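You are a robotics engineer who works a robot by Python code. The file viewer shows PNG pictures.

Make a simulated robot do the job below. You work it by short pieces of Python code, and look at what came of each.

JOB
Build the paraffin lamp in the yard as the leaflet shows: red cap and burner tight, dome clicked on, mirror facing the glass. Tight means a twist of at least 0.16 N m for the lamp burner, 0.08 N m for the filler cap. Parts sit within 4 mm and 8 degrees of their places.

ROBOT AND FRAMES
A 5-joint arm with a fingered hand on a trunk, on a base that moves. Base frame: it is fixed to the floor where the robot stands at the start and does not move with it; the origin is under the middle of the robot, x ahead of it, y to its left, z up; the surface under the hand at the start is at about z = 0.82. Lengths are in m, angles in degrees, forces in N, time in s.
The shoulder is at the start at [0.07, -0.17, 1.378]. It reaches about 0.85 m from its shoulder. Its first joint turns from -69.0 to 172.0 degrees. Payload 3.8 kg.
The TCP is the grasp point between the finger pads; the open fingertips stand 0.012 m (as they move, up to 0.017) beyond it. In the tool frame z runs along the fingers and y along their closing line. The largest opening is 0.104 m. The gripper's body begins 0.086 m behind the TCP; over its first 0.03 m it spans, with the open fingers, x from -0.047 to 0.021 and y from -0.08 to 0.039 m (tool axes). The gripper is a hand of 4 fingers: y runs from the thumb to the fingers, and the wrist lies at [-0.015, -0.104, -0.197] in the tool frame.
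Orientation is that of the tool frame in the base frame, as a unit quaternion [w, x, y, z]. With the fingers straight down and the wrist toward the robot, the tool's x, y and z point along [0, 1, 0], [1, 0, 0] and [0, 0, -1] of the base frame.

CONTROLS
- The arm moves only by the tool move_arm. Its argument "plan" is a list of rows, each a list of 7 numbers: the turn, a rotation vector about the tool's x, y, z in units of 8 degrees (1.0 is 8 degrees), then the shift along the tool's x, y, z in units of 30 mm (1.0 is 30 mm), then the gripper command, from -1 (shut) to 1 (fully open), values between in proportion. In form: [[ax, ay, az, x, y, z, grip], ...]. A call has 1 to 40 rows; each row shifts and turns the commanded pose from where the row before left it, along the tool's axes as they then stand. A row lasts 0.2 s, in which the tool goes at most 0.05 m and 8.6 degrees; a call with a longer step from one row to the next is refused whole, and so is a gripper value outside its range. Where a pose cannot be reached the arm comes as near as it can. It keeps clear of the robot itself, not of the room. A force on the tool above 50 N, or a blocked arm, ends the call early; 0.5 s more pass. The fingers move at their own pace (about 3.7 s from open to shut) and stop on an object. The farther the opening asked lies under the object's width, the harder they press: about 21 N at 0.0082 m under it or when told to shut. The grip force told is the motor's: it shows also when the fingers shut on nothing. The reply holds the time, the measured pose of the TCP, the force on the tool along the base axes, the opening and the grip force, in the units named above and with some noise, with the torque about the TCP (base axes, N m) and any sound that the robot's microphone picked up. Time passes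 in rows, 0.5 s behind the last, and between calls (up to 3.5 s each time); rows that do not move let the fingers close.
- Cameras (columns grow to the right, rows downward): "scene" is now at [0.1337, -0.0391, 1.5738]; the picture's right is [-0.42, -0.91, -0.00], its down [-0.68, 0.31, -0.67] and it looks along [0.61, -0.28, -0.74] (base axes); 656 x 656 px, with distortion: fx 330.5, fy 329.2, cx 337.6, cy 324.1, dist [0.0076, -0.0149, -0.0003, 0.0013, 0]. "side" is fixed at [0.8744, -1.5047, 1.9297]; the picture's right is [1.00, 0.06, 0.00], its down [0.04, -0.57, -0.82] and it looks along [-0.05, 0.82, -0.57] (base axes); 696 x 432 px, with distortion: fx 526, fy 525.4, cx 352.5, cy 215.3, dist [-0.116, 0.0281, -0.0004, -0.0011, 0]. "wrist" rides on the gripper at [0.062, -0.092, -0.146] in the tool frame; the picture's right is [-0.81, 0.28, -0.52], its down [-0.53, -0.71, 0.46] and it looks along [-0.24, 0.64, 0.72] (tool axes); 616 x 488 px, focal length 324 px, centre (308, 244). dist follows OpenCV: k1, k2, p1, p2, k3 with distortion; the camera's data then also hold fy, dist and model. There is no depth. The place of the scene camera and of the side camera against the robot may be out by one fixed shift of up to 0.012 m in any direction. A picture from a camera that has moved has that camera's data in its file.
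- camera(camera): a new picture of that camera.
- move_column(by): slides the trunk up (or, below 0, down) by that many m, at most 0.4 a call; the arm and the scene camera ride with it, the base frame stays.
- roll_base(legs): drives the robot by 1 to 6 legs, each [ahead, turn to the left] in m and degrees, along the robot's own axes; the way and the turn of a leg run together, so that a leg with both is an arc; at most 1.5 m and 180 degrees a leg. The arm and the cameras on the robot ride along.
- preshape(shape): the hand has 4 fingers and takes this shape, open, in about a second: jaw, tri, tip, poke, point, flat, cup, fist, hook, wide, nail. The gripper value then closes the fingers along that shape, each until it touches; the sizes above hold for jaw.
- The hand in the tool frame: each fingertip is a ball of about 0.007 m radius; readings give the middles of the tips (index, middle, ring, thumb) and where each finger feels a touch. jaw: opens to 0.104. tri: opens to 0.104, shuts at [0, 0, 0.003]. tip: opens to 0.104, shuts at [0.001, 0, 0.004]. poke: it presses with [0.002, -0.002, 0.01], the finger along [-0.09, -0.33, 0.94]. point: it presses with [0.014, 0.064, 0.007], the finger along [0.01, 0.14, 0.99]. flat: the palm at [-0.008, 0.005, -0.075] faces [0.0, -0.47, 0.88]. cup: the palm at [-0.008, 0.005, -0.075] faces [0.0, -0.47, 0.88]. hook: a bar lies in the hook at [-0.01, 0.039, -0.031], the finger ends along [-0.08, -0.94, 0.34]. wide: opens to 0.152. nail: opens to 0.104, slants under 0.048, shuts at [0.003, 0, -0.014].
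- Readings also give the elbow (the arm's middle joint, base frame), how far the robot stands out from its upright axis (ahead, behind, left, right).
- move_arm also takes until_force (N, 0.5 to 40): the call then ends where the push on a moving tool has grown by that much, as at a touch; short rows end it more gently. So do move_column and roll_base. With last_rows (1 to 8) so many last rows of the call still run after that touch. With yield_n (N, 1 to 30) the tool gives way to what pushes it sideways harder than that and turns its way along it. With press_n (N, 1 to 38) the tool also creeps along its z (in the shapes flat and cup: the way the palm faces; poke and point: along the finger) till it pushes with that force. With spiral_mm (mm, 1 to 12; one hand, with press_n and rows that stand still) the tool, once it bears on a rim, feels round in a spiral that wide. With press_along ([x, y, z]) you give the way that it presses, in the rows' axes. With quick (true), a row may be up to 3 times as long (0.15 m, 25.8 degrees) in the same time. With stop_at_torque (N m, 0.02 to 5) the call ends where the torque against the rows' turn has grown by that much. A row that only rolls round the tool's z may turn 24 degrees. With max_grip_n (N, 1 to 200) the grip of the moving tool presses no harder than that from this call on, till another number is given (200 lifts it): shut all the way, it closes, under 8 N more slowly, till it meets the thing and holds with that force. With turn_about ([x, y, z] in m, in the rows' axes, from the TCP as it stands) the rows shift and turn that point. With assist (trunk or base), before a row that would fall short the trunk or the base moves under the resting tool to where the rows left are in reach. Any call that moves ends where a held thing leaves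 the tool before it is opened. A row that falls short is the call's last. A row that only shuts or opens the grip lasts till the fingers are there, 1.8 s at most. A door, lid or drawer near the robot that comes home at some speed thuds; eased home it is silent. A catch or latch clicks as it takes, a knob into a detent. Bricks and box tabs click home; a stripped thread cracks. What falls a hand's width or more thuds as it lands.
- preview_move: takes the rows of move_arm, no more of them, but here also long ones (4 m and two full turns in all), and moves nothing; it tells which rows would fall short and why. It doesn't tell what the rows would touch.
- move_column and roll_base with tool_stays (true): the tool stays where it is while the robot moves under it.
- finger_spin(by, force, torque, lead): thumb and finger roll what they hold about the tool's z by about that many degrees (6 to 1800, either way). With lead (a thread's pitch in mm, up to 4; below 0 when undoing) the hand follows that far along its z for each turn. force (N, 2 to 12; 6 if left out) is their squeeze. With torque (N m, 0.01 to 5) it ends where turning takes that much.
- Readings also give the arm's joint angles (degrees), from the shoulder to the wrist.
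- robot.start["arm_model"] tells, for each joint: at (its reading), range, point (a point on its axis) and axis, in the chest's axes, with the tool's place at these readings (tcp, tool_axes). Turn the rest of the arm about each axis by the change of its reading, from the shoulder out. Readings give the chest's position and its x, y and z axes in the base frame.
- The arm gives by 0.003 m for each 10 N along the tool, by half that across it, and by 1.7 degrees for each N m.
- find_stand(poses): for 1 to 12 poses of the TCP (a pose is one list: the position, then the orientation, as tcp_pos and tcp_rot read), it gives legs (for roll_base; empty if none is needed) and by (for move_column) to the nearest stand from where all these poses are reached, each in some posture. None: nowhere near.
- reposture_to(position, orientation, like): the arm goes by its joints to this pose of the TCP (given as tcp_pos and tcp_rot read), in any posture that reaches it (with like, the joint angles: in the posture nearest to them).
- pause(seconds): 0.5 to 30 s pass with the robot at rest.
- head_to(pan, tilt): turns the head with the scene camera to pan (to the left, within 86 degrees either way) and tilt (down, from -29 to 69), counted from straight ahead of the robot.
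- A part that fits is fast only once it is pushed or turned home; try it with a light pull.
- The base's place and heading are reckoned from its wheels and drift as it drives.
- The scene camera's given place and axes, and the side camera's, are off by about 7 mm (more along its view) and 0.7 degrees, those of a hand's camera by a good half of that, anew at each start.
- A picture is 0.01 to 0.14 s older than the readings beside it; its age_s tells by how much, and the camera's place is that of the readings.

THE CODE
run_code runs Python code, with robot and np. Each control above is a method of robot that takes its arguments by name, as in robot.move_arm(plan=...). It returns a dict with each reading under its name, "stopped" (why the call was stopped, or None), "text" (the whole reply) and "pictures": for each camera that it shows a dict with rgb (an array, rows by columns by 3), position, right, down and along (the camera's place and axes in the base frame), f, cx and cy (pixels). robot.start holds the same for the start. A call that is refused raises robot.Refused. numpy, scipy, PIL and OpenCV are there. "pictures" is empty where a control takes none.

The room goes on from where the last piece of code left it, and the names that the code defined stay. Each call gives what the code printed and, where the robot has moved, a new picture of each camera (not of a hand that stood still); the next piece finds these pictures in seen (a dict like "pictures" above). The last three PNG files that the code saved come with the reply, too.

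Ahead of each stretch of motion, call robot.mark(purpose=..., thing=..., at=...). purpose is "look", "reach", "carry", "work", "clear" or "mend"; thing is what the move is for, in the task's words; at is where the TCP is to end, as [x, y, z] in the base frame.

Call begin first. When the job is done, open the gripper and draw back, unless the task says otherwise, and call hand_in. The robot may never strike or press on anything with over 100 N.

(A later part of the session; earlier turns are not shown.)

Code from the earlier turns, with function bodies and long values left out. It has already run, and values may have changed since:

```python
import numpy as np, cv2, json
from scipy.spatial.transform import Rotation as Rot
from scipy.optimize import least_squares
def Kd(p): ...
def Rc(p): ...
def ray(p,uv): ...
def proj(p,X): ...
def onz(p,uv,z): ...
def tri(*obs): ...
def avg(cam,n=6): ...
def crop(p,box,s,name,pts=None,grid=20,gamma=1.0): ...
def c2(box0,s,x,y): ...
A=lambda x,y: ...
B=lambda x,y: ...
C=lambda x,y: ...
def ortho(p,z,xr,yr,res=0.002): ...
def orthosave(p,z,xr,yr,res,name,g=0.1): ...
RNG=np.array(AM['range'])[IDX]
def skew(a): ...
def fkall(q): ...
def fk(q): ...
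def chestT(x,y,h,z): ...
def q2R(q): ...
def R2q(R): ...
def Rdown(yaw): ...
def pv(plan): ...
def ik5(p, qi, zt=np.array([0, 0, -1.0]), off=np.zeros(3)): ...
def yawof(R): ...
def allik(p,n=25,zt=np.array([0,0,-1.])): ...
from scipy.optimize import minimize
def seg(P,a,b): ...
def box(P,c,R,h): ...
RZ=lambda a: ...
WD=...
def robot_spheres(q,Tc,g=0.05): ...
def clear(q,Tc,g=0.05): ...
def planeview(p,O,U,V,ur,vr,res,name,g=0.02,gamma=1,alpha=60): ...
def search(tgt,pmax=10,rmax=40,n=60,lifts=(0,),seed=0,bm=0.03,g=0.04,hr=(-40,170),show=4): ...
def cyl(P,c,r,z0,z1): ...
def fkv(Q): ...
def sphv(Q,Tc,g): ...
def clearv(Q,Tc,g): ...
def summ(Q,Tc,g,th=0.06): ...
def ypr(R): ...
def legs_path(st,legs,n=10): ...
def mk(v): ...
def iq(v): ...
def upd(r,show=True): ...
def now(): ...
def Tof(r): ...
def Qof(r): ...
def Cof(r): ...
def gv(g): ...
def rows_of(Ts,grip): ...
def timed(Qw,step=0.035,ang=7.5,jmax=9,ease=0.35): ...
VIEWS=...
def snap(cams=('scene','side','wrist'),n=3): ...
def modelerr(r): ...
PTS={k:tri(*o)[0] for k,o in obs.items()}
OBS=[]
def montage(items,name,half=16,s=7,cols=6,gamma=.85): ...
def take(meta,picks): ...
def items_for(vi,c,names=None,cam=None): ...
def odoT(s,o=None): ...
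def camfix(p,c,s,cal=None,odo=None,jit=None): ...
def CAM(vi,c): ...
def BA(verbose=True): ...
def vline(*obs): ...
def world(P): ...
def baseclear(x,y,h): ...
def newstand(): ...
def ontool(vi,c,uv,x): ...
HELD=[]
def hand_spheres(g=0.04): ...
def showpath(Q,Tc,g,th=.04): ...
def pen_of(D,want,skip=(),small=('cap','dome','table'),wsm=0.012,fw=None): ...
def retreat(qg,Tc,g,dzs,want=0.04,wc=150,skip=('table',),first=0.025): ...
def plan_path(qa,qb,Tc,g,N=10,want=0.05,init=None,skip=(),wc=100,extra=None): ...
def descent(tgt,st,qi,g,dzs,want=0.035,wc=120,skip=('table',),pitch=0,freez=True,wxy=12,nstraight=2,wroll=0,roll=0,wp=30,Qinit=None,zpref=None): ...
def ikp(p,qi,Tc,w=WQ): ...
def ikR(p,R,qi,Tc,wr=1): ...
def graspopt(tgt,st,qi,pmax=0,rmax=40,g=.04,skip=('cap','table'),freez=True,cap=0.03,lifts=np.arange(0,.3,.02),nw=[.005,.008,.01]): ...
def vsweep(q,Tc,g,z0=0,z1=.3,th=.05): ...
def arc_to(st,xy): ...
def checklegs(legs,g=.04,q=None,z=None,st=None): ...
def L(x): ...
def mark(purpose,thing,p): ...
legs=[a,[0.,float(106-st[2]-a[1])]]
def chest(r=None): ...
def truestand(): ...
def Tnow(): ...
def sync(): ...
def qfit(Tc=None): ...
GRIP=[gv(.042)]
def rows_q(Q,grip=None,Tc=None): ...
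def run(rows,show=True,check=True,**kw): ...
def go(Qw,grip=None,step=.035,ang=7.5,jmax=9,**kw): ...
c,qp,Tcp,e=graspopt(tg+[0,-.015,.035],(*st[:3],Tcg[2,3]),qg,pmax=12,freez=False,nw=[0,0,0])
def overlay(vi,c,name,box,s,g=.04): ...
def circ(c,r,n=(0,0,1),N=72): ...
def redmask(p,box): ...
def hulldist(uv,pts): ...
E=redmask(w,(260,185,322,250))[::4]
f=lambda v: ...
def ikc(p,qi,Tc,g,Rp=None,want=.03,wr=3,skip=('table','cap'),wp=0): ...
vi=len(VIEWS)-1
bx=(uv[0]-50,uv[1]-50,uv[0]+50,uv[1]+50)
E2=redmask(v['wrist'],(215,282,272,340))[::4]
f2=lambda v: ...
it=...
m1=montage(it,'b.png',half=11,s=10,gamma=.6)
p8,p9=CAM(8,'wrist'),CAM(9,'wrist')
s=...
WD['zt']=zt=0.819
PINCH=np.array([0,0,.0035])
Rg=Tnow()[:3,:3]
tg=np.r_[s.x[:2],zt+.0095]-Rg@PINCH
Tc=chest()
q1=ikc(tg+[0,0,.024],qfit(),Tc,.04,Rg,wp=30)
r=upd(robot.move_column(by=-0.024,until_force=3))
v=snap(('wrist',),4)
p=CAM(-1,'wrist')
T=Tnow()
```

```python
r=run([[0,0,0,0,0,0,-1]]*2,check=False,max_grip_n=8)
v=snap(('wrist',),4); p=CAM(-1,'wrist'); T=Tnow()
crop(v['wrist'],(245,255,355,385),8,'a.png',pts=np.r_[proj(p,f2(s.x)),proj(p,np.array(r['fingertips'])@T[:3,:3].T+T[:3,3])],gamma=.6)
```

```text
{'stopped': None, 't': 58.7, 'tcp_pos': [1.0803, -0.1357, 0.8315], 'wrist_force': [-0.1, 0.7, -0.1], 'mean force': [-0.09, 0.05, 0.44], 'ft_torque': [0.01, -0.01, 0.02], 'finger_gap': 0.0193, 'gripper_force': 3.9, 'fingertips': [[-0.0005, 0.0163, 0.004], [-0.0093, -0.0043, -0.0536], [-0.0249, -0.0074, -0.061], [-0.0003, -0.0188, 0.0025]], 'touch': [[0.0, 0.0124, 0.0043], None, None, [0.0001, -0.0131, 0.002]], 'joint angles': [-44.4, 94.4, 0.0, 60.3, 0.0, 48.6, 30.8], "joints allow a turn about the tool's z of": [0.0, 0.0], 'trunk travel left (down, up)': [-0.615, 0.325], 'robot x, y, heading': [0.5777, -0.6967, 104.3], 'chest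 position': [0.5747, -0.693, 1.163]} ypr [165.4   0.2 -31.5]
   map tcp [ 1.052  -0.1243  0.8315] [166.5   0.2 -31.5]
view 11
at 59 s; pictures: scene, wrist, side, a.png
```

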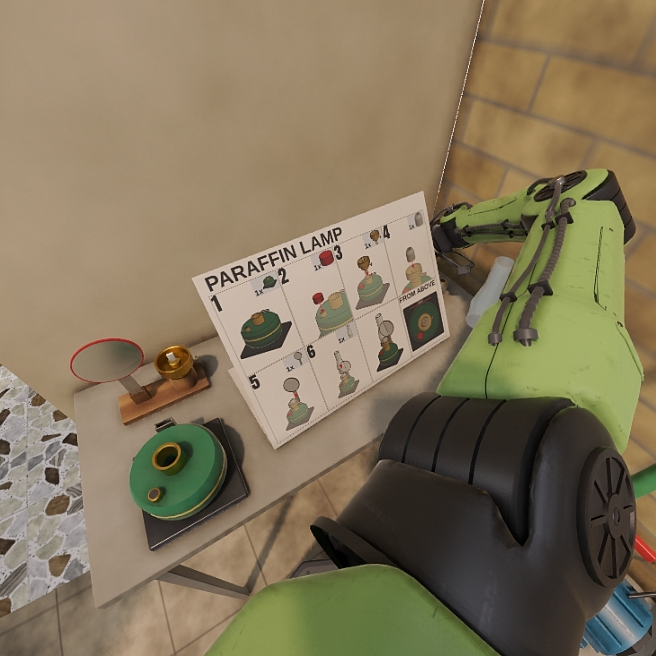

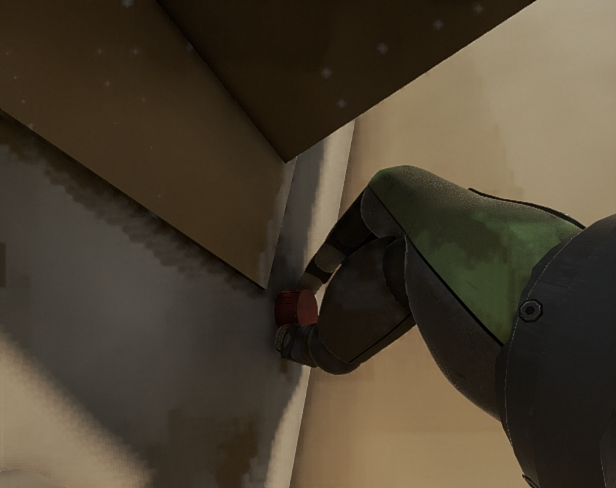

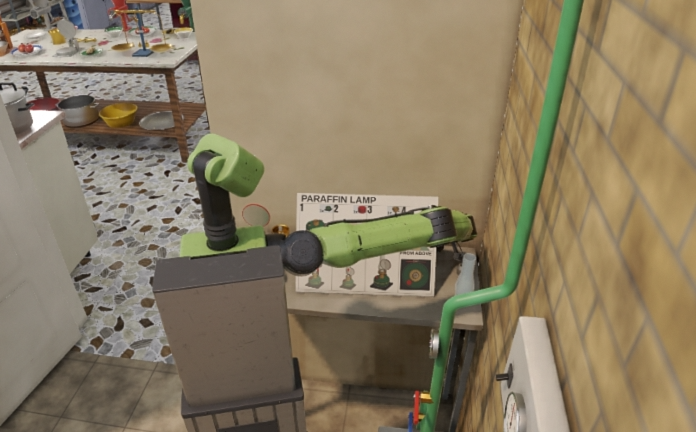

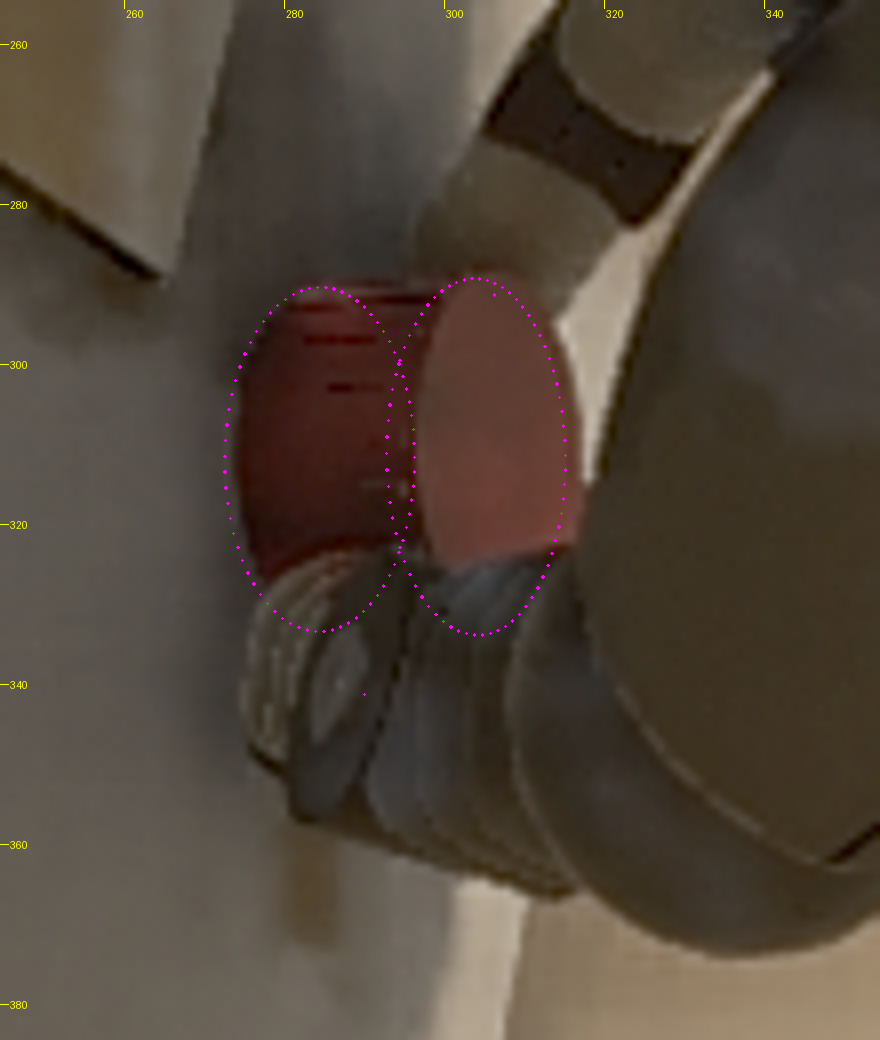

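```python
T=Tnow(); UP=T[:3,:3].T@[0,0,1.]; BOT=np.array([0,-.0003,.0032])-UP*.0095; print(UP,BOT)
def ikheld(p,Tc,qi,up=None,off=None):
    up=UP if up is None else up; off=BOT if off is None else off
    def f(q):
        T=Tc@fk(q); return np.r_[(T[:3,3]+T[:3,:3]@off-p)*1000,200*(T[:3,:3]@up-[0,0,1])]
    s=least_squares(f,np.clip(qi,RNG[:,0]+.6,RNG[:,1]-.6),bounds=(RNG[:,0]+.5,RNG[:,1]-.5))
    if s.cost>1e-3: print('IK miss',s.fun.round(1))
    return s.x
DOWN=np.array([0,0,-1.]); O3=np.zeros(3)
WD['cap']=None; HELD[:]=[(0,0,.003,.016)]
st=truestand()
for h in (124,129,134):
  for z in (1.40,1.48):
    Tc=chestT(*st[:2],h,z)
    for n,p,up,off in(('cap',PTS['filler'],UP,BOT),('spin',PTS['filler']+[0,0,.01],DOWN,O3),('neck',PTS['neck']+[0,0,.03],DOWN,O3),('burner',np.r_[WD['burner'],.895],DOWN,O3)):
        q=ikheld(p,Tc,[-10,5,110,-60,0],up,off); print(h,z,n,q.round(0),ypr(Tc@fk(q)),summ(q,Tc,.026,.03))
Tc=chest(); qn=qfit()
def iq(v):
    C=np.tile(Tc,(17,1,1)); C[:,2,3]+=np.arange(17)*.02
    D,T=clearv(np.tile(v*20,(17,1)),C,.022); return 10*np.r_[np.concatenate([d.min(0) for k,d in D.items() if k in('leaf','nwall','ewall','glass','dome','prop','table')])-.019]
s=minimize(lambda v:np.sum((v-qn/20)**2),qp/20,method='SLSQP',constraints=[{'type':'ineq','fun':iq}]); qe=s.x*20; print(s.success); showpath(np.linspace(qn,qe,6),Tc,.022); print(vsweep(qe,Tc,.022,0,.32))
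```

```text
[-0.5225  0.0028 -0.8526] [ 0.005  -0.0003  0.0113]
124 1.4 cap [-34. -17. 127. -46. -65.] [162.2   0.2 -31.5] {'tank': (-0.0, 0, 24)}
124 1.4 spin [-27.  -8. 128. -65. -11.] [129.7  -0.   -0. ] {'tank': (-0.003, 0, 24)}
124 1.4 neck [-24.   2. 134. -73.   3.] [122.5   0.    0. ] {'tank': (0.007, 0, 24)}
124 1.4 burner [ -5.  19. 104. -67.  34.] [97.9 -0.  -0. ] {'leaf': (0.013, 0, 1), 'burner': (-0.043, 0, 24), 'mirror': (0.014, 0, 4)}
124 1.48 cap [-32. -12. 110. -31. -60.] [162.    0.2 -31.5] {'tank': (-0.0, 0, 24)}
124 1.48 spin [-26.  -6. 112. -49.  -9.] [128.5  -0.    0. ] {'tank': (-0.003, 0, 24)}
124 1.48 neck [-25.   1. 119. -56.   2.] [122.9  -0.    0. ] {'tank': (0.007, 0, 24)}
124 1.48 burner [ -4.  16.  87. -49.  28.] [102.3   0.    0. ] {'leaf': (0.007, 0, 0), 'burner': (-0.043, 0, 24), 'mirror': (0.013, 0, 4)}
129 1.4 cap [-36. -10. 128. -45. -57.] [165.3   0.2 -31.5] {'tank': (-0.0, 0, 24)}
129 1.4 spin [-29.  -2. 130. -64.  -2.] [130.  -0.   0.] {'tank': (-0.003, 0, 24)}
129 1.4 neck [-27.   9. 136. -72.  13.] [122.4  -0.   -0. ] {'tank': (0.007, 0, 24)}
129 1.4 burner [ -9.  26. 106. -68.  45.] [94.8  0.  -0. ] {'leaf': (0.016, 0, 1), 'burner': (-0.043, 0, 24), 'mirror': (0.014, 0, 4)}
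129 1.48 cap [-33.  -7. 111. -31. -54.] [165.3   0.2 -31.5] {'tank': (-0.0, 0, 24)}
129 1.48 spin [-28.  -1. 113. -48.  -2.] [129.8  -0.    0. ] {'tank': (-0.003, 0, 24)}
129 1.48 neck [-28.   7. 120. -55.  10.] [124.   0.  -0.] {'tank': (0.007, 0, 24)}
129 1.48 burner [ -8.  21.  89. -49.  37.] [101.3  -0.   -0. ] {'leaf': (0.008, 0, 0), 'burner': (-0.043, 0, 24), 'mirror': (0.013, 0, 4)}
134 1.4 cap [-38.  -3. 130. -44. -49.] [169.    0.2 -31.5] {'tank': (-0.0, 0, 24)}
134 1.4 spin [-32.   5. 131. -62.   7.] [131.   0.  -0.] {'tank': (-0.003, 0, 24)}
134 1.4 neck [-32.  17. 137. -70.  24.] [123.1   0.   -0. ] {'tank': (0.007, 0, 24)}
134 1.4 burner [-14.  32. 108. -69.  57.] [91.2 -0.   0. ] {'leaf': (0.02, 0, 1), 'burner': (-0.043, 0, 24), 'mirror': (0.015, 0, 4)}
134 1.48 cap [-35.  -2. 112. -30. -48.] [169.    0.2 -31.5] {'tank': (-0.0, 0, 24)}
134 1.48 spin [-31.   4. 114. -47.   5.] [131.6  -0.    0. ] {'tank': (-0.003, 0, 24)}
134 1.48 neck [-32.  13. 121. -53.  19.] [125.9  -0.    0. ] {'tank': (0.007, 0, 24)}
134 1.48 burner [-13.  26.  91. -49.  46.] [100.6   0.   -0. ] {'leaf': (0.009, 0, 0), 'burner': (-0.043, 0, 24), 'mirror': (0.014, 0, 4)}
True
[-44.  94.  60.  49.  31.] [ 1.052 -0.124  0.832] [166.3   0.  -31.6] {'leaf': (0.031, 39), 'prop': (0.025, 5), 'nwall': (0.026, 17), 'glass': (0.024, 23), 'table': (-0.006, 24)}
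[-47.  97.  57.  51.  33.] [ 1.068 -0.129  0.835] [165.5  -2.3 -28.7] {'leaf': (0.038, 39), 'prop': (0.038, 5), 'nwall': (0.026, 17), 'ewall': (0.034, 0), 'glass': (0.022, 23), 'table': (-0.003, 24)}
[-50.  99.  54.  53.  36.] [ 1.082 -0.133  0.839] [164.8  -4.6 -25.9] {'nwall': (0.026, 17), 'ewall': (0.027, 0), 'glass': (0.023, 23), 'table': (0.001, 24)}
[-53. 102.  51.  55.  39.] [ 1.094 -0.135  0.844] [164.2  -7.  -23.1] {'nwall': (0.025, 17), 'ewall': (0.022, 0), 'glass': (0.027, 23), 'table': (0.007, 24)}
[-56. 104.  48.  57.  42.] [ 1.104 -0.136  0.85 ] [163.7  -9.5 -20.5] {'nwall': (0.022, 17), 'ewall': (0.019, 0), 'glass': (0.034, 23), 'table': (0.013, 24)}
[-59. 106.  45.  59.  44.] [ 1.112 -0.136  0.857] [163.3 -11.9 -18. ] {'leaf': (0.04, 38), 'nwall': (0.019, 17), 'ewall': (0.019, 0), 'table': (0.019, 24)}
{'leaf': (0.019, 14, 4), 'nwall': (0.019, 0, 17), 'ewall': (0.019, 0, 0), 'glass': (0.045, 0, 23), 'table': (0.019, 0, 24)}
at 59 s; pictures: none, as the robot has not moved
```

```python
T=Tnow(); qa=ikc(T[:3,3]+[.008,-.003,.012],qn,Tc,.022,T[:3,:3]); Qw=[qn,qa,qe]; showpath(timed(Qw,.015),Tc,.022)
mark('carry','red filler cap',PTS['filler']+[0,0,.012])
r=go([qa,qe],step=.02,ang=5)
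sw=vsweep(qfit(),chest(),.022,0,.315); print(sw)
assert min(v[0] for v in sw.values())>.013 and r['finger_gap']>.015
r=upd(robot.move_column(by=0.315)); print(Tnow()[:3,3]); v=snap(('wrist',))
Tc=chest(); TcB=chestT(*st[:2],134,Tc[2,3])
qh=ikheld(PTS['filler']+[0,0,.07],TcB,[-35,-2,112,-30,-48]); print(qh,(Tc@fk(qh))[:3,3])
best=None
for mid in ([-25,60,115,30,10],[-20,50,125,10,0],[-35,70,110,50,20]):
    Q,c=plan_path(qfit(),qh,Tc,.022,init=np.r_[np.linspace(qfit(),mid,6),np.linspace(mid,qh,7)[1:]],wc=150,want=.045)
    if best is None or c<best[0]: best=(c,Q)
Q=best[1]; showpath(Q,Tc,.022,.06)
```

```text
[-44.  94.  60.  49.  31.] [ 1.052 -0.124  0.832] [166.3   0.  -31.6] {'leaf': (0.031, 39), 'prop': (0.025, 5), 'nwall': (0.026, 17), 'glass': (0.024, 23), 'table': (-0.006, 24)}
[-45.  95.  59.  50.  29.] [ 1.053 -0.125  0.835] [168.6  -1.  -31.6] {'leaf': (0.032, 39), 'prop': (0.027, 5), 'nwall': (0.027, 17), 'glass': (0.025, 23), 'table': (-0.003, 24)}
[-47.  98.  57.  54.  28.] [ 1.058 -0.127  0.842] [172.7  -3.4 -30.8] {'leaf': (0.035, 1), 'prop': (0.032, 5), 'nwall': (0.029, 17), 'ewall': (0.037, 0), 'glass': (0.028, 23), 'table': (0.005, 24)}
[-50. 100.  54.  56.  28.] [ 1.071 -0.128  0.848] [173.7  -6.3 -28.6] {'leaf': (0.039, 39), 'nwall': (0.028, 17), 'ewall': (0.031, 0), 'glass': (0.033, 23), 'table': (0.01, 24)}
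[-53. 103.  51.  58.  32.] [ 1.084 -0.13   0.852] [172.4  -8.5 -25.4] {'nwall': (0.025, 17), 'ewall': (0.026, 0), 'glass': (0.037, 23), 'table': (0.014, 24)}
[-56. 105.  48.  59.  37.] [ 1.098 -0.133  0.855] [168.9 -10.3 -21.6] {'nwall': (0.022, 17), 'ewall': (0.023, 0), 'table': (0.017, 24)}
[-58. 106.  46.  59.  42.] [ 1.107 -0.135  0.856] [165.3 -11.4 -19.1] {'leaf': (0.04, 38), 'nwall': (0.02, 17), 'ewall': (0.02, 0), 'table': (0.018, 24)}
[-59. 106.  45.  59.  44.] [ 1.112 -0.136  0.857] [163.3 -11.9 -18. ] {'leaf': (0.04, 38), 'nwall': (0.019, 17), 'ewall': (0.019, 0), 'table': (0.019, 24)}
{'stopped': None, 't': 60.7, 'tcp_pos': [1.1386, -0.1487, 0.8597], 'wrist_force': [-0.2, 0.1, -1.2], 'ft_torque': [0.02, -0.03, -0.02], 'finger_gap': 0.0193, 'gripper_force': 3.8, 'fingertips': [[-0.0005, 0.0163, 0.004], [-0.0079, -0.0048, -0.0543], [-0.0253, -0.0057, -0.0614], [-0.0003, -0.0188, 0.0025]], 'touch': [[0.0005, 0.0113, 0.0042], None, None, [-0.0009, -0.0121, 0.0021]], 'joint angles': [-59.1, 106.6, 0.0, 44.5, 0.0, 59.4, 45.0], "joints allow a turn about the tool's z of": [0.0, 0.0], 'trunk travel left (down, up)': [-0.615, 0.325], 'robot x, y, heading': [0.5777, -0.6967, 104.3], 'chest position': [0.5746, -0.6928, 1.163]} ypr [162.1 -12.  -17.5]
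   map tcp [ 1.1105 -0.1362  0.8597] [163.2 -12.  -17.5]
{'leaf': (0.019, 14, 4), 'nwall': (0.018, 0, 17), 'ewall': (0.019, 0, 0), 'glass': (0.047, 0, 23), 'table': (0.022, 0, 24)}
{'stopped': None, 't': 64.7, 'tcp_pos': [1.1387, -0.1492, 1.1724], 'wrist_force': [-0.6, 0.3, -0.1], 'ft_torque': [-0.01, 0.03, 0.0], 'finger_gap': 0.0212, 'gripper_force': 3.5, 'fingertips': [[0.0005, 0.0152, 0.0046], [-0.0079, -0.0048, -0.0543], [-0.0253, -0.0057, -0.0614], [0.0001, -0.0197, 0.003]], 'touch': [[0.0006, 0.0109, 0.0031], None, None, [-0.0016, -0.0138, 0.0019]], 'joint angles': [-59.1, 106.6, 0.0, 44.6, 0.0, 59.3, 44.8], 'trunk travel left (down, up)': [-0.93, 0.01], 'robot x, y, heading': [0.5777, -0.6967, 104.3], 'chest position': [0.5768, -0.6929, 1.4792]} ypr [162.1 -12.  -17.5]
[ 1.1106 -0.1367  1.1724]
view 12
[-38.1978  -2.9588 128.2317 -42.8257 -48.5464] [ 0.6443 -0.3516  0.9875]
[-59. 107.  45.  59.  45.] [ 1.111 -0.137  1.172] [163.2 -11.9 -17.5] {'nwall': (0.019, 17), 'ewall': (0.02, 0)}
[-55. 104.  57.  67.  37.] [ 1.01  -0.17   1.154] [178.8   2.3 -13.9] {'leaf': (0.053, 24), 'ewall': (0.055, 0)}
[-50.  99.  68.  71.  29.] [ 0.932 -0.204  1.15 ] [-170.5   15.1  -17.3] {'leaf': (0.045, 24)}
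[-47.  92.  78.  70.  22.] [ 0.873 -0.233  1.142] [-163.7   23.9  -24.1] {'leaf': (0.046, 22)}
[-45.  82.  87.  63.  14.] [ 0.826 -0.256  1.123] [-161.8   28.7  -31.4] {'leaf': (0.049, 22)}
[-45.  71.  95.  53.   5.] [ 0.787 -0.272  1.099] [-165.3   30.6  -36.9] {'leaf': (0.051, 22)}
[-45.  59. 102.  41.  -3.] [ 0.755 -0.284  1.075] [-173.6   30.6  -40.2] {'leaf': (0.05, 24), 'prop': (0.06, 22)}
[-46.  47. 109.  26. -11.] [ 0.731 -0.295  1.052] [174.8  28.7 -41.7] {'leaf': (0.047, 24), 'prop': (0.049, 24)}
[-45.  34. 115.  11. -20.] [ 0.712 -0.306  1.031] [162.   24.6 -41.9] {'leaf': (0.045, 24), 'prop': (0.046, 24)}
[-44.  21. 120.  -6. -29.] [ 0.695 -0.317  1.013] [150.5  18.2 -40.8] {'leaf': (0.046, 24), 'prop': (0.054, 24)}
[-42.   8. 125. -24. -38.] [ 0.674 -0.331  0.998] [142.7   9.7 -37.7] {'leaf': (0.05, 8)}
[-38.  -3. 128. -43. -49.] [ 0.644 -0.352  0.987] [140.5   0.2 -31.5] {}
at 65 s; pictures: scene, wrist, side
```

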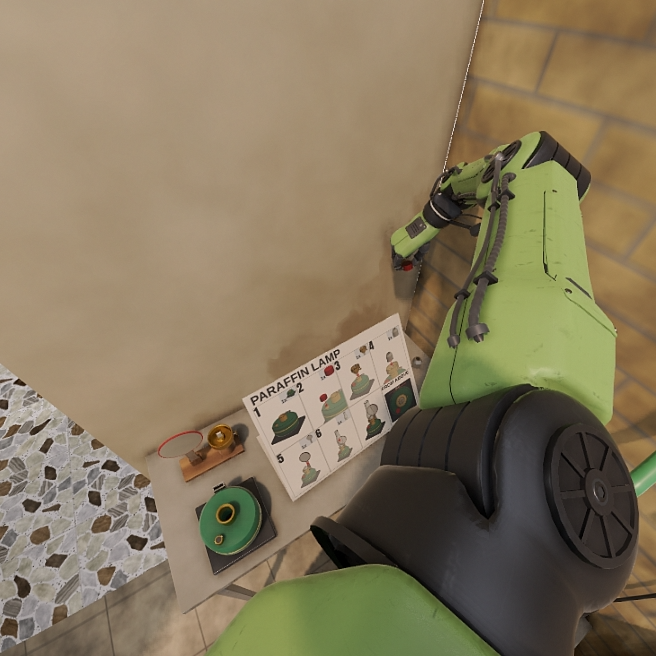

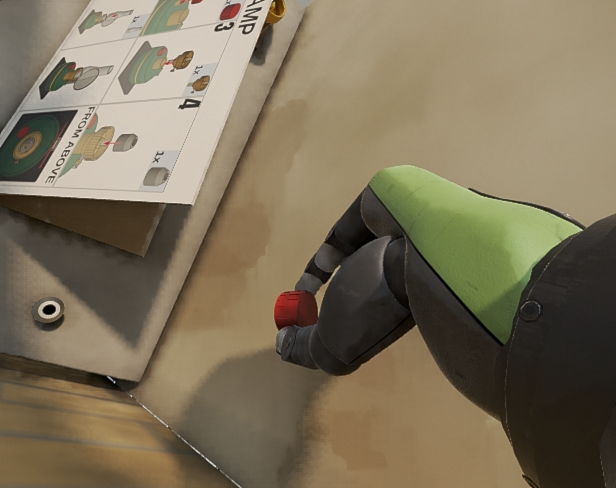

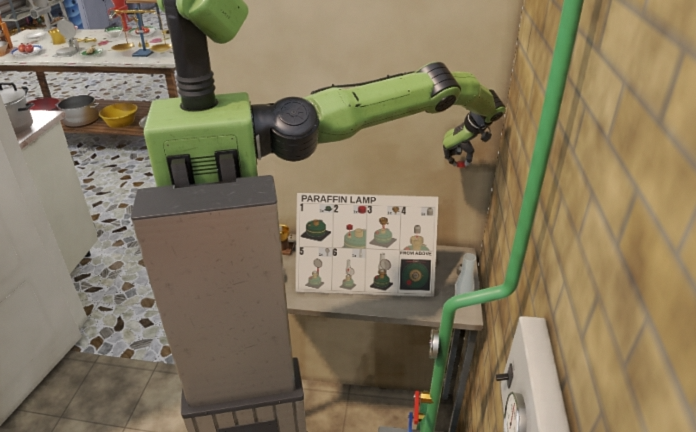

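```python
r=go(Q[1:],step=.035,ang=7)
legs=[[0.,float(134-truestand()[2])]]; checklegs(legs,.022)
assert r['finger_gap']>.015
r=upd(robot.roll_base(legs=legs)); newstand()
upd(robot.head_to(pan=-30,tilt=60),False)
v=snap(('scene','wrist')); vi=len(VIEWS)-1
NM=['neck','filler','sock','wick','leafBL','leafTL','leafTR','leafbase','tableSW']
m1=montage(items_for(vi,'wrist',NM,cam=CAM(vi,'wrist'))+items_for(vi,'scene',NM,cam=CAM(vi,'scene')),'a.png',half=22,s=5)
crop(v['wrist'],(130,200,380,440),4.5,'b.png',gamma=.7)
```

```text
Traceback (most recent call last):
  File "code49", line 2, in <module>
    r=go(Q[1:],step=.035,ang=7)
  File "code33", line 17, in go
    Q=timed(np.r_[[qfit()],np.atleast_2d(Qw)],step,ang,jmax); return run(rows_q(Q,grip),**kw)
                                                                     ~~~^^^^^^^^^^^^^^^^^^^^^
  File "code33", line 12, in run
    if not t.startswith('every row'): raise RuntimeError(t)
                                      ^^^^^^^^^^^^^^^^^^^^^
RuntimeError: would fall short: row 24 (row 24: the arm would meet the robot's body; short by 0.008 m and 2.0 degrees; no clear posture reaches the last pose from here; it does with the base -0.2 m ahead and 0.0 to the left; it does with the tool turned by [-28.0, 0.0, -11.0] degrees about the base axes; with assist the robot looks for a place from which the rows are in reach)
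at 65 s; pictures: scene, wrist, side
```

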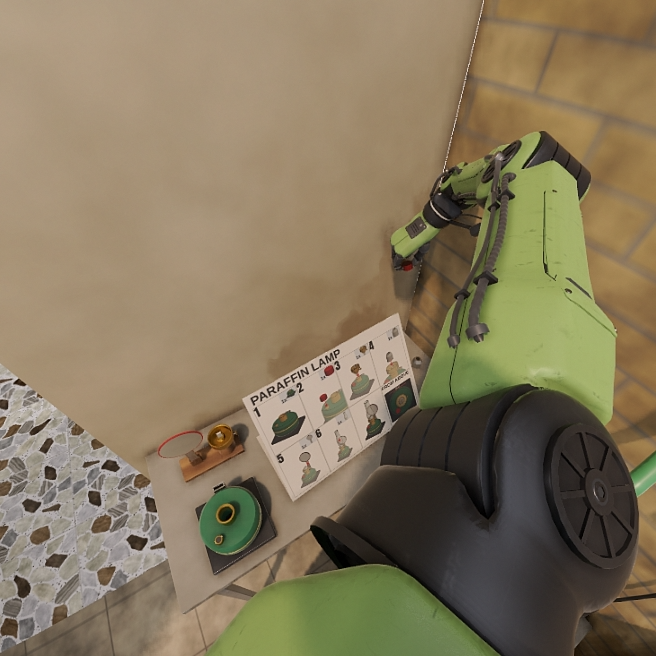

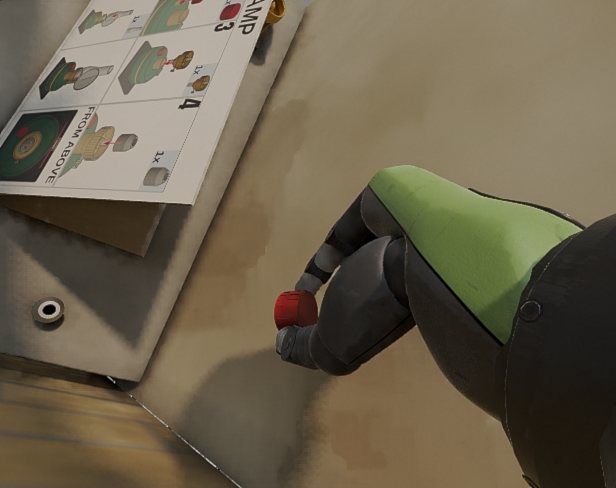

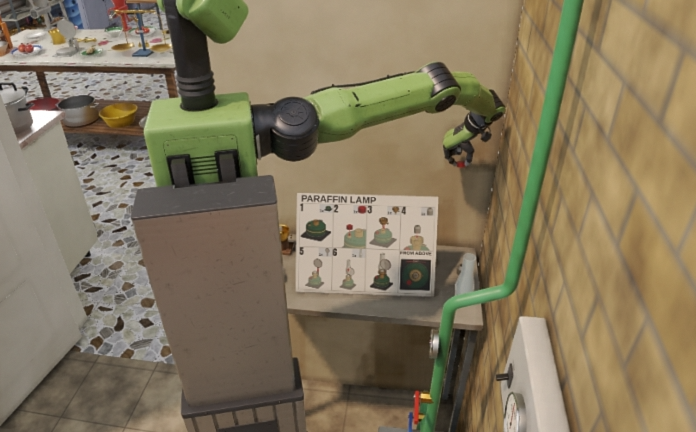

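```python
def pvq(Qw):
    Ts=chest()@fkv(np.array(Qw))[0]; Ts[0]=Tnow(); return pv(rows_of(Ts,GRIP[0]))
for h in (136,138,140):
    TcB=chestT(*st[:2],h,Tc[2,3])
    qs=[ikheld(PTS['filler']+[0,0,z],TcB,[-35,-2,112,-30,-48]) for z in(.07,.03,-.005)]
    qsp=ikheld(PTS['filler']+[0,0,.01],TcB,[-30,5,112,-45,5],DOWN,O3)
    print(h,np.round(qs),qsp.round(0),ypr(TcB@fk(qsp)),pvq(list(Q[:-1])+qs+[(qs[-1]+qsp)/2,qsp]))
```

```text
136 [[-39.   0. 129. -42. -45.]
 [-38.   0. 120. -35. -45.]
 [-36.   0. 112. -29. -45.]] [-32.   6. 115. -46.   8.] [132.5   0.    0. ] every row is in reach
138 [[-41.   3. 129. -41. -42.]
 [-39.   3. 120. -34. -43.]
 [-37.   2. 112. -28. -43.]] [-33.   8. 116. -46.  11.] [133.5  -0.    0. ] every row is in reach
140 [[-42.   6. 129. -40. -39.]
 [-40.   5. 121. -33. -40.]
 [-38.   4. 113. -27. -41.]] [-34.  10. 116. -45.  14.] [134.7  -0.   -0. ] every row is in reach
at 65 s; pictures: scene, wrist, side
```

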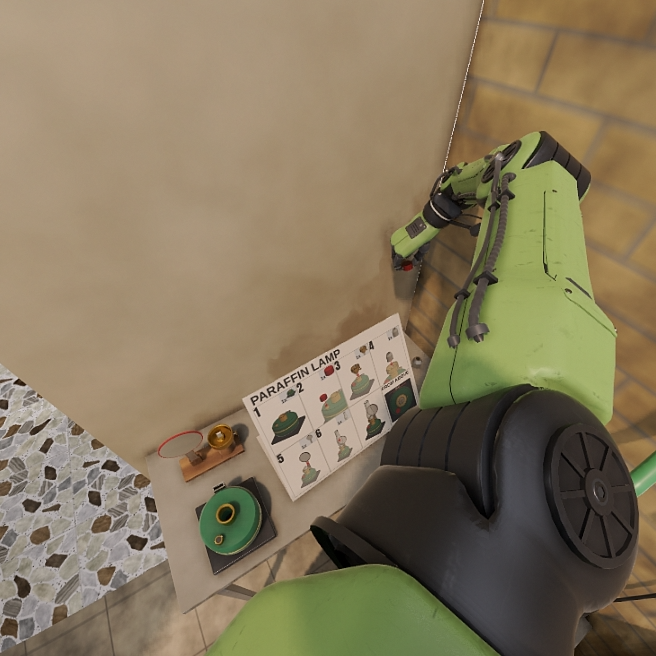

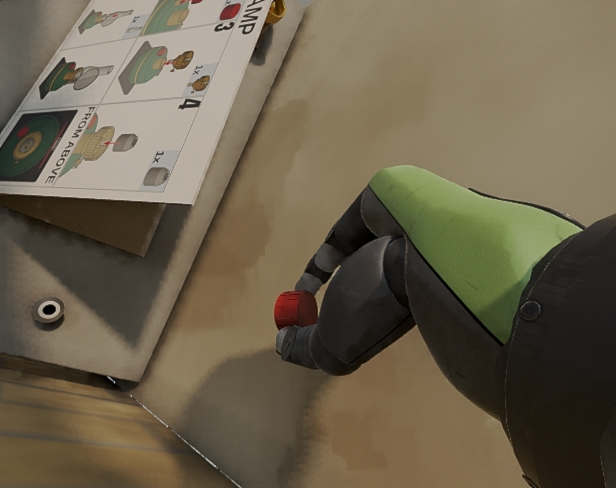

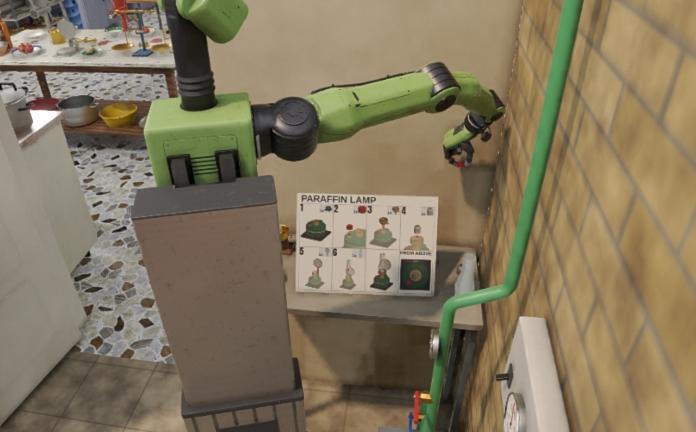

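```python
TcB=chestT(*st[:2],139,Tc[2,3]); qh=ikheld(PTS['filler']+[0,0,.06],TcB,[-40,4,125,-40,-40])
Qi=Q.copy(); Qi[-1]=qh; Q,c=plan_path(qfit(),qh,Tc,.022,init=Qi,wc=150,want=.045); print(summ(timed(Q,.005),Tc,.022))
r=go(Q[1:],step=.035,ang=7)
legs=[[0.,float(139-truestand()[2])]]; checklegs(legs,.022)
assert r['finger_gap']>.015
r=upd(robot.roll_base(legs=legs)); newstand()
upd(robot.head_to(pan=-30,tilt=60),False)
v=snap(('scene','wrist')); vi=len(VIEWS)-1
NM=['neck','filler','sock','wick','leafBL','leafTL','leafTR','leafbase','tableSW']
m1=montage(items_for(vi,'wrist',NM,cam=CAM(vi,'wrist'))+items_for(vi,'scene',NM,cam=CAM(vi,'scene')),'a.png',half=22,s=5)
crop(v['wrist'],(130,200,380,440),4.5,'b.png',gamma=.7)
```

```text
{'leaf': (0.044, 43, 24), 'prop': (0.045, 91, 24), 'nwall': (0.019, 0, 17), 'ewall': (0.02, 0, 0)}
{'stopped': None, 't': 69.7, 'tcp_pos': [0.6989, -0.3649, 0.9769], 'wrist_force': [0.0, -0.4, -0.2], 'ft_torque': [0.0, 0.03, -0.02], 'finger_gap': 0.02, 'gripper_force': 3.5, 'fingertips': [[0.0014, 0.0155, 0.0042], [-0.008, -0.0023, -0.0564], [-0.0251, -0.0051, -0.0622], [0.0001, -0.0194, 0.004]], 'touch': [[0.0008, 0.0112, 0.0035], None, None, [-0.0001, -0.0129, 0.0032]], 'joint angles': [-41.3, 5.0, 0.0, 126.8, 0.0, -38.1, -40.5], "joints allow a turn about the tool's z of": [0.0, 0.0], 'trunk travel left (down, up)': [-0.93, 0.01], 'robot x, y, heading': [0.5777, -0.6967, 104.3], 'chest position': [0.5764, -0.6929, 1.4793]} ypr [138.9   0.1 -31.7]
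   map tcp [ 0.675  -0.3608  0.9769] [140.    0.1 -31.7]
end [  0.5589  -0.6916 139.    ] base [0.0659 0.0955 0.0636] {'leaf': (0.053, 3, 24), 'prop': (0.099, 0, 17), 'tank': (0.035, 8, 24)}
{'stopped': None, 't': 71.6, 'tcp_pos': [0.4996, -0.35, 0.9769], 'wrist_force': [-0.2, 0.0, -0.2], 'ft_torque': [-0.02, 0.0, -0.01], 'finger_gap': 0.02, 'gripper_force': 4.0, 'fingertips': [[0.0014, 0.0155, 0.0042], [-0.008, -0.0023, -0.0564], [-0.0251, -0.0051, -0.0622], [0.0001, -0.0194, 0.004]], 'touch': [[0.0005, 0.0108, 0.0037], None, None, [-0.0002, -0.0119, 0.0037]], 'joint angles': [-41.2, 4.8, 0.0, 126.7, 0.0, -38.1, -40.7], 'trunk travel left (down, up)': [-0.931, 0.009], 'robot x, y, heading': [0.576, -0.6924, 137.7], 'chest position': [0.5752, -0.6924, 1.4792]} ypr [172.2   0.2 -31.7]
view 13
at 73 s; pictures: scene, wrist, side, a.png, b.png
```

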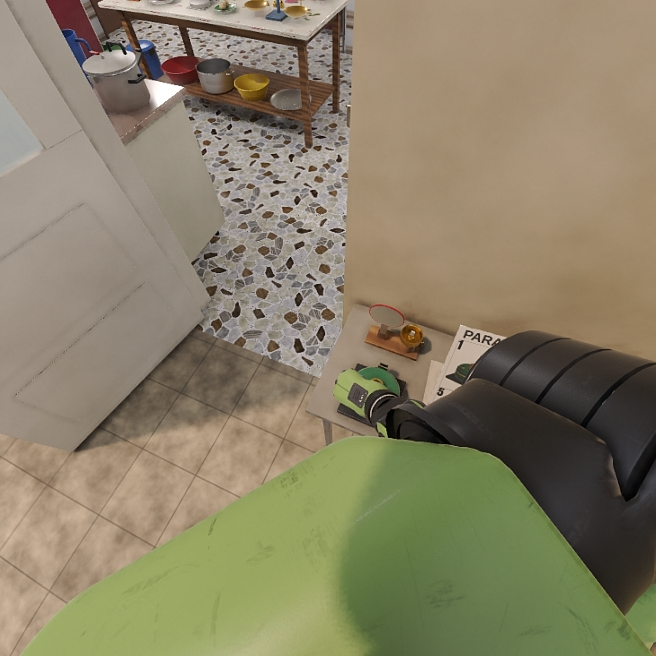

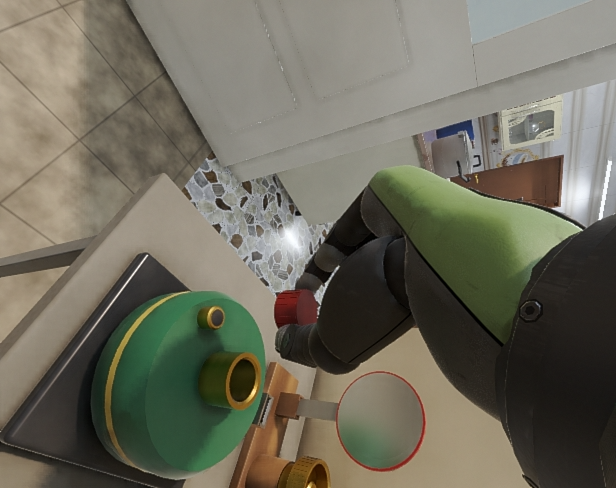

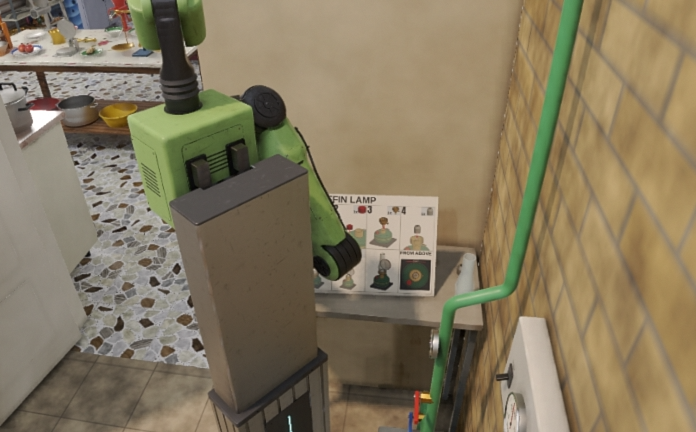

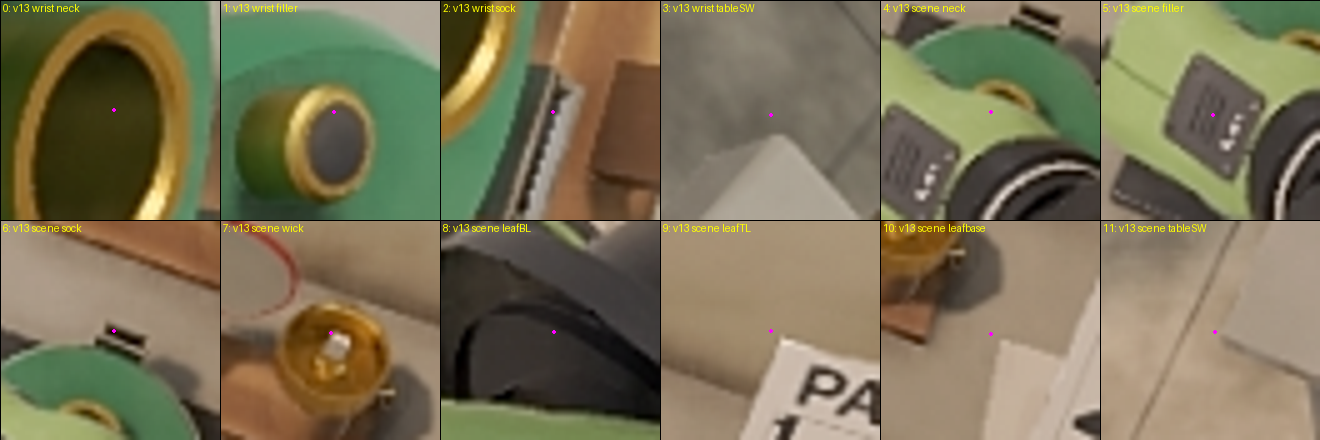

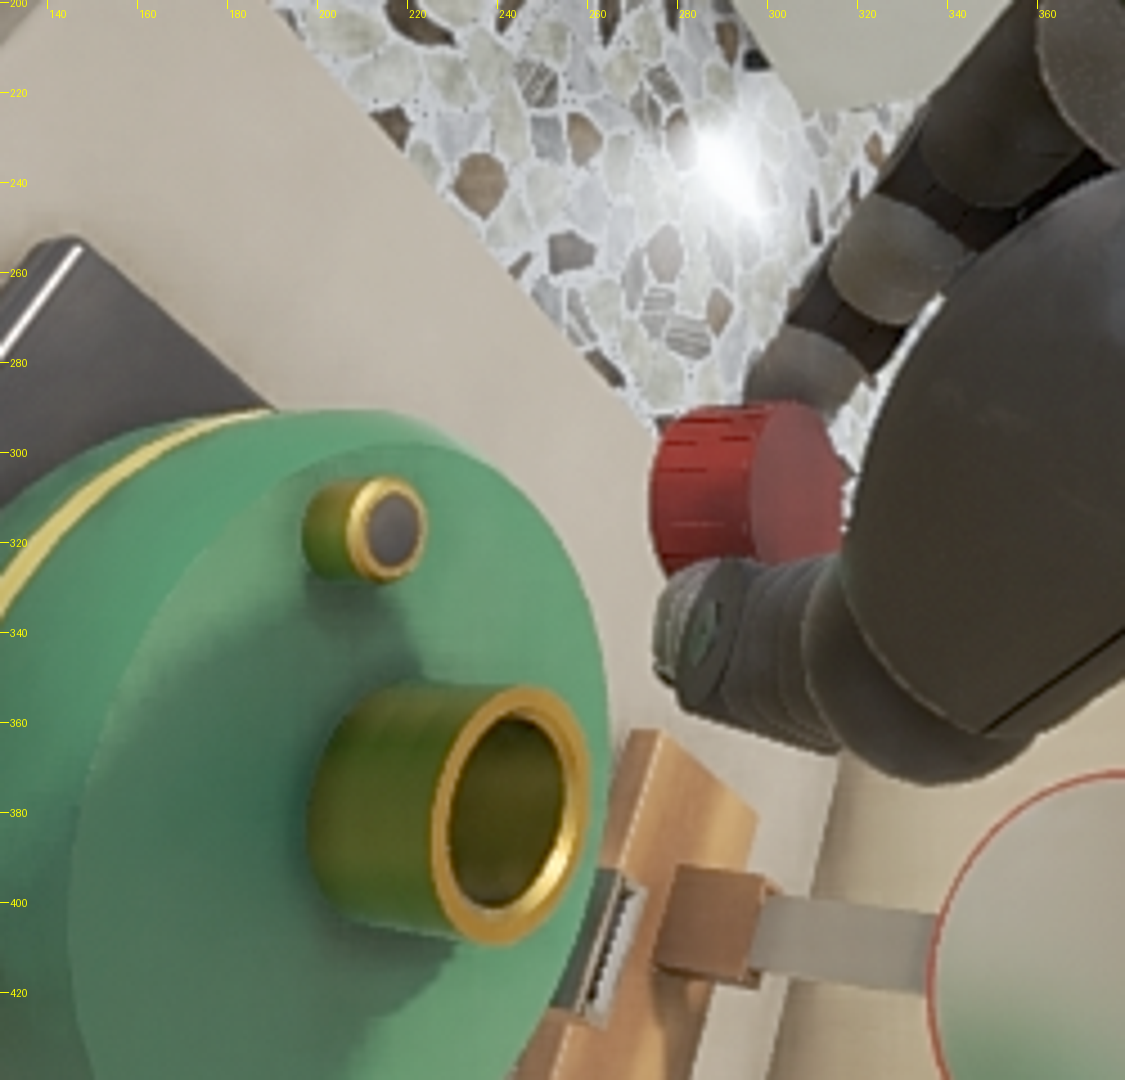

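```python
take(m1,{3:(781,134),6:(123,335),7:(339,340),9:(781,338),10:(1000,341),11:(1221,336)})
def add(vi,c,k,uv): 
    OBS[:]=[o for o in OBS if o[:3]!=(vi,c,k)]; OBS.append((vi,c,k,np.array(uv,float)))
add(13,'wrist','filler',(217.3,317.3)); add(13,'wrist','neck',(243.5,380.3)); add(13,'wrist','sock',(266.6,410.6))
BA(['filler','neck','sock','wick'])
def toolcam(vi):
    p=CAM(vi,'wrist'); T=odoT(VIEWS[vi]['stand'])@Tof(VIEWS[vi]['r']); R=T[:3,:3].T
    return dict(p,position=R@(p['position']-T[:3,3]),right=R@p['right'],down=R@p['down'],along=R@p['along'])
def capfit(vi,ymax=321,name='a.png'):
    pt=toolcam(vi); E=redmask(VIEWS[vi]['wrist'],(262,278,325,340)); E=E[E[:,1]<ymax][::3]
    tch=VIEWS[vi]['r']['touch']; mid=(np.array(tch[0])+tch[3])/2
    def g(v):
        u=Rot.from_rotvec([v[3]*UP[2],v[4],-v[3]*UP[0]]).apply(UP); return v[:3],u
    def pts(v): b,u=g(v); return np.r_[circ(b,.013,u),circ(b+u*.015,.013,u)]
    def res(v):
        b,u=g(v); d=mid-b; d=d-u*(d@u); return np.r_[hulldist(proj(pt,pts(v)),E),d*3000]
    s=least_squares(res,np.r_[BOT,0,0],x_scale=[.001]*3+[.05]*2,loss='soft_l1',f_scale=.5)
    crop(VIEWS[vi]['wrist'],(255,270,335,350),11,name,pts=proj(pt,pts(s.x)),gamma=.7); print(vi,s.x[:3],np.degrees(s.x[3:]),np.abs(s.fun).mean()); return g(s.x)
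capfit(11,name='b.png'); b_,u_=capfit(13)
p=CAM(13,'wrist')
crop(VIEWS[13]['wrist'],(185,295,275,420),8,'c.png',pts=proj(p,np.r_[circ(PTS['filler']-[0,0,.002],.0075,N=30),circ(PTS['filler']-[0,0,.0135],.0075,N=30),circ(PTS['neck'],.0172),circ(PTS['neck']-[0,0,.0275],.0172),circ(PTS['neck']-[0,0,.002],.0127)]))
```

```text
scene [  0.9   5.5 -10.9] [ 0.09  0.4  -0.08] +- [0.8 2.  2.1] [0.05 0.05 0.04]
side [-0.9 -4.7 -4.4] [-0.52  0.03 -0.22] +- [3.3 4.  2.8] [0.13 0.11 0.08]
wrist [ 2.9 -3.2 -7.9] [0.21 0.   0.27] +- [0.6 0.5 0.4] [0.05 0.05 0.04]
shift [ 4.6 -3.3 -1.4] [] +- [0.5 0.5 2.9] []
odo 1 [-18.    2.2] 0.32 +- [1.3 1.7 1.9]
odo 2 [-19.   3.] 1.13 +- [1.1 0.9 1. ]
odo 3 [-18.2   3.2] 1.81 +- [1.7 1.3 3.4]
neck [ 0.5028 -0.3171  0.9203] [0.6 0.5 0.7]
filler [ 0.4725 -0.3491  0.9069] [0.5 0.5 0.8]
sock [ 0.5067 -0.2503  0.8966] [0.6 0.5 0.7]
wick [ 0.5538 -0.1443  0.9173] [0.6 0.5 0.8]
rms 0.48 [(0, 'side', 'gauge', array([ 0.3, -1.1])), (4, 'side', 'tip0', array([-0.9,  1.2]))]
11 [ 0.0056 -0.0005  0.0111] [-3.4361  3.9726] 2.121336285246062
13 [0.0073 0.0012 0.0135] [-8.3353  2.9972] 2.9804458176832562
at 73 s; pictures: b.png, a.png, c.png
```

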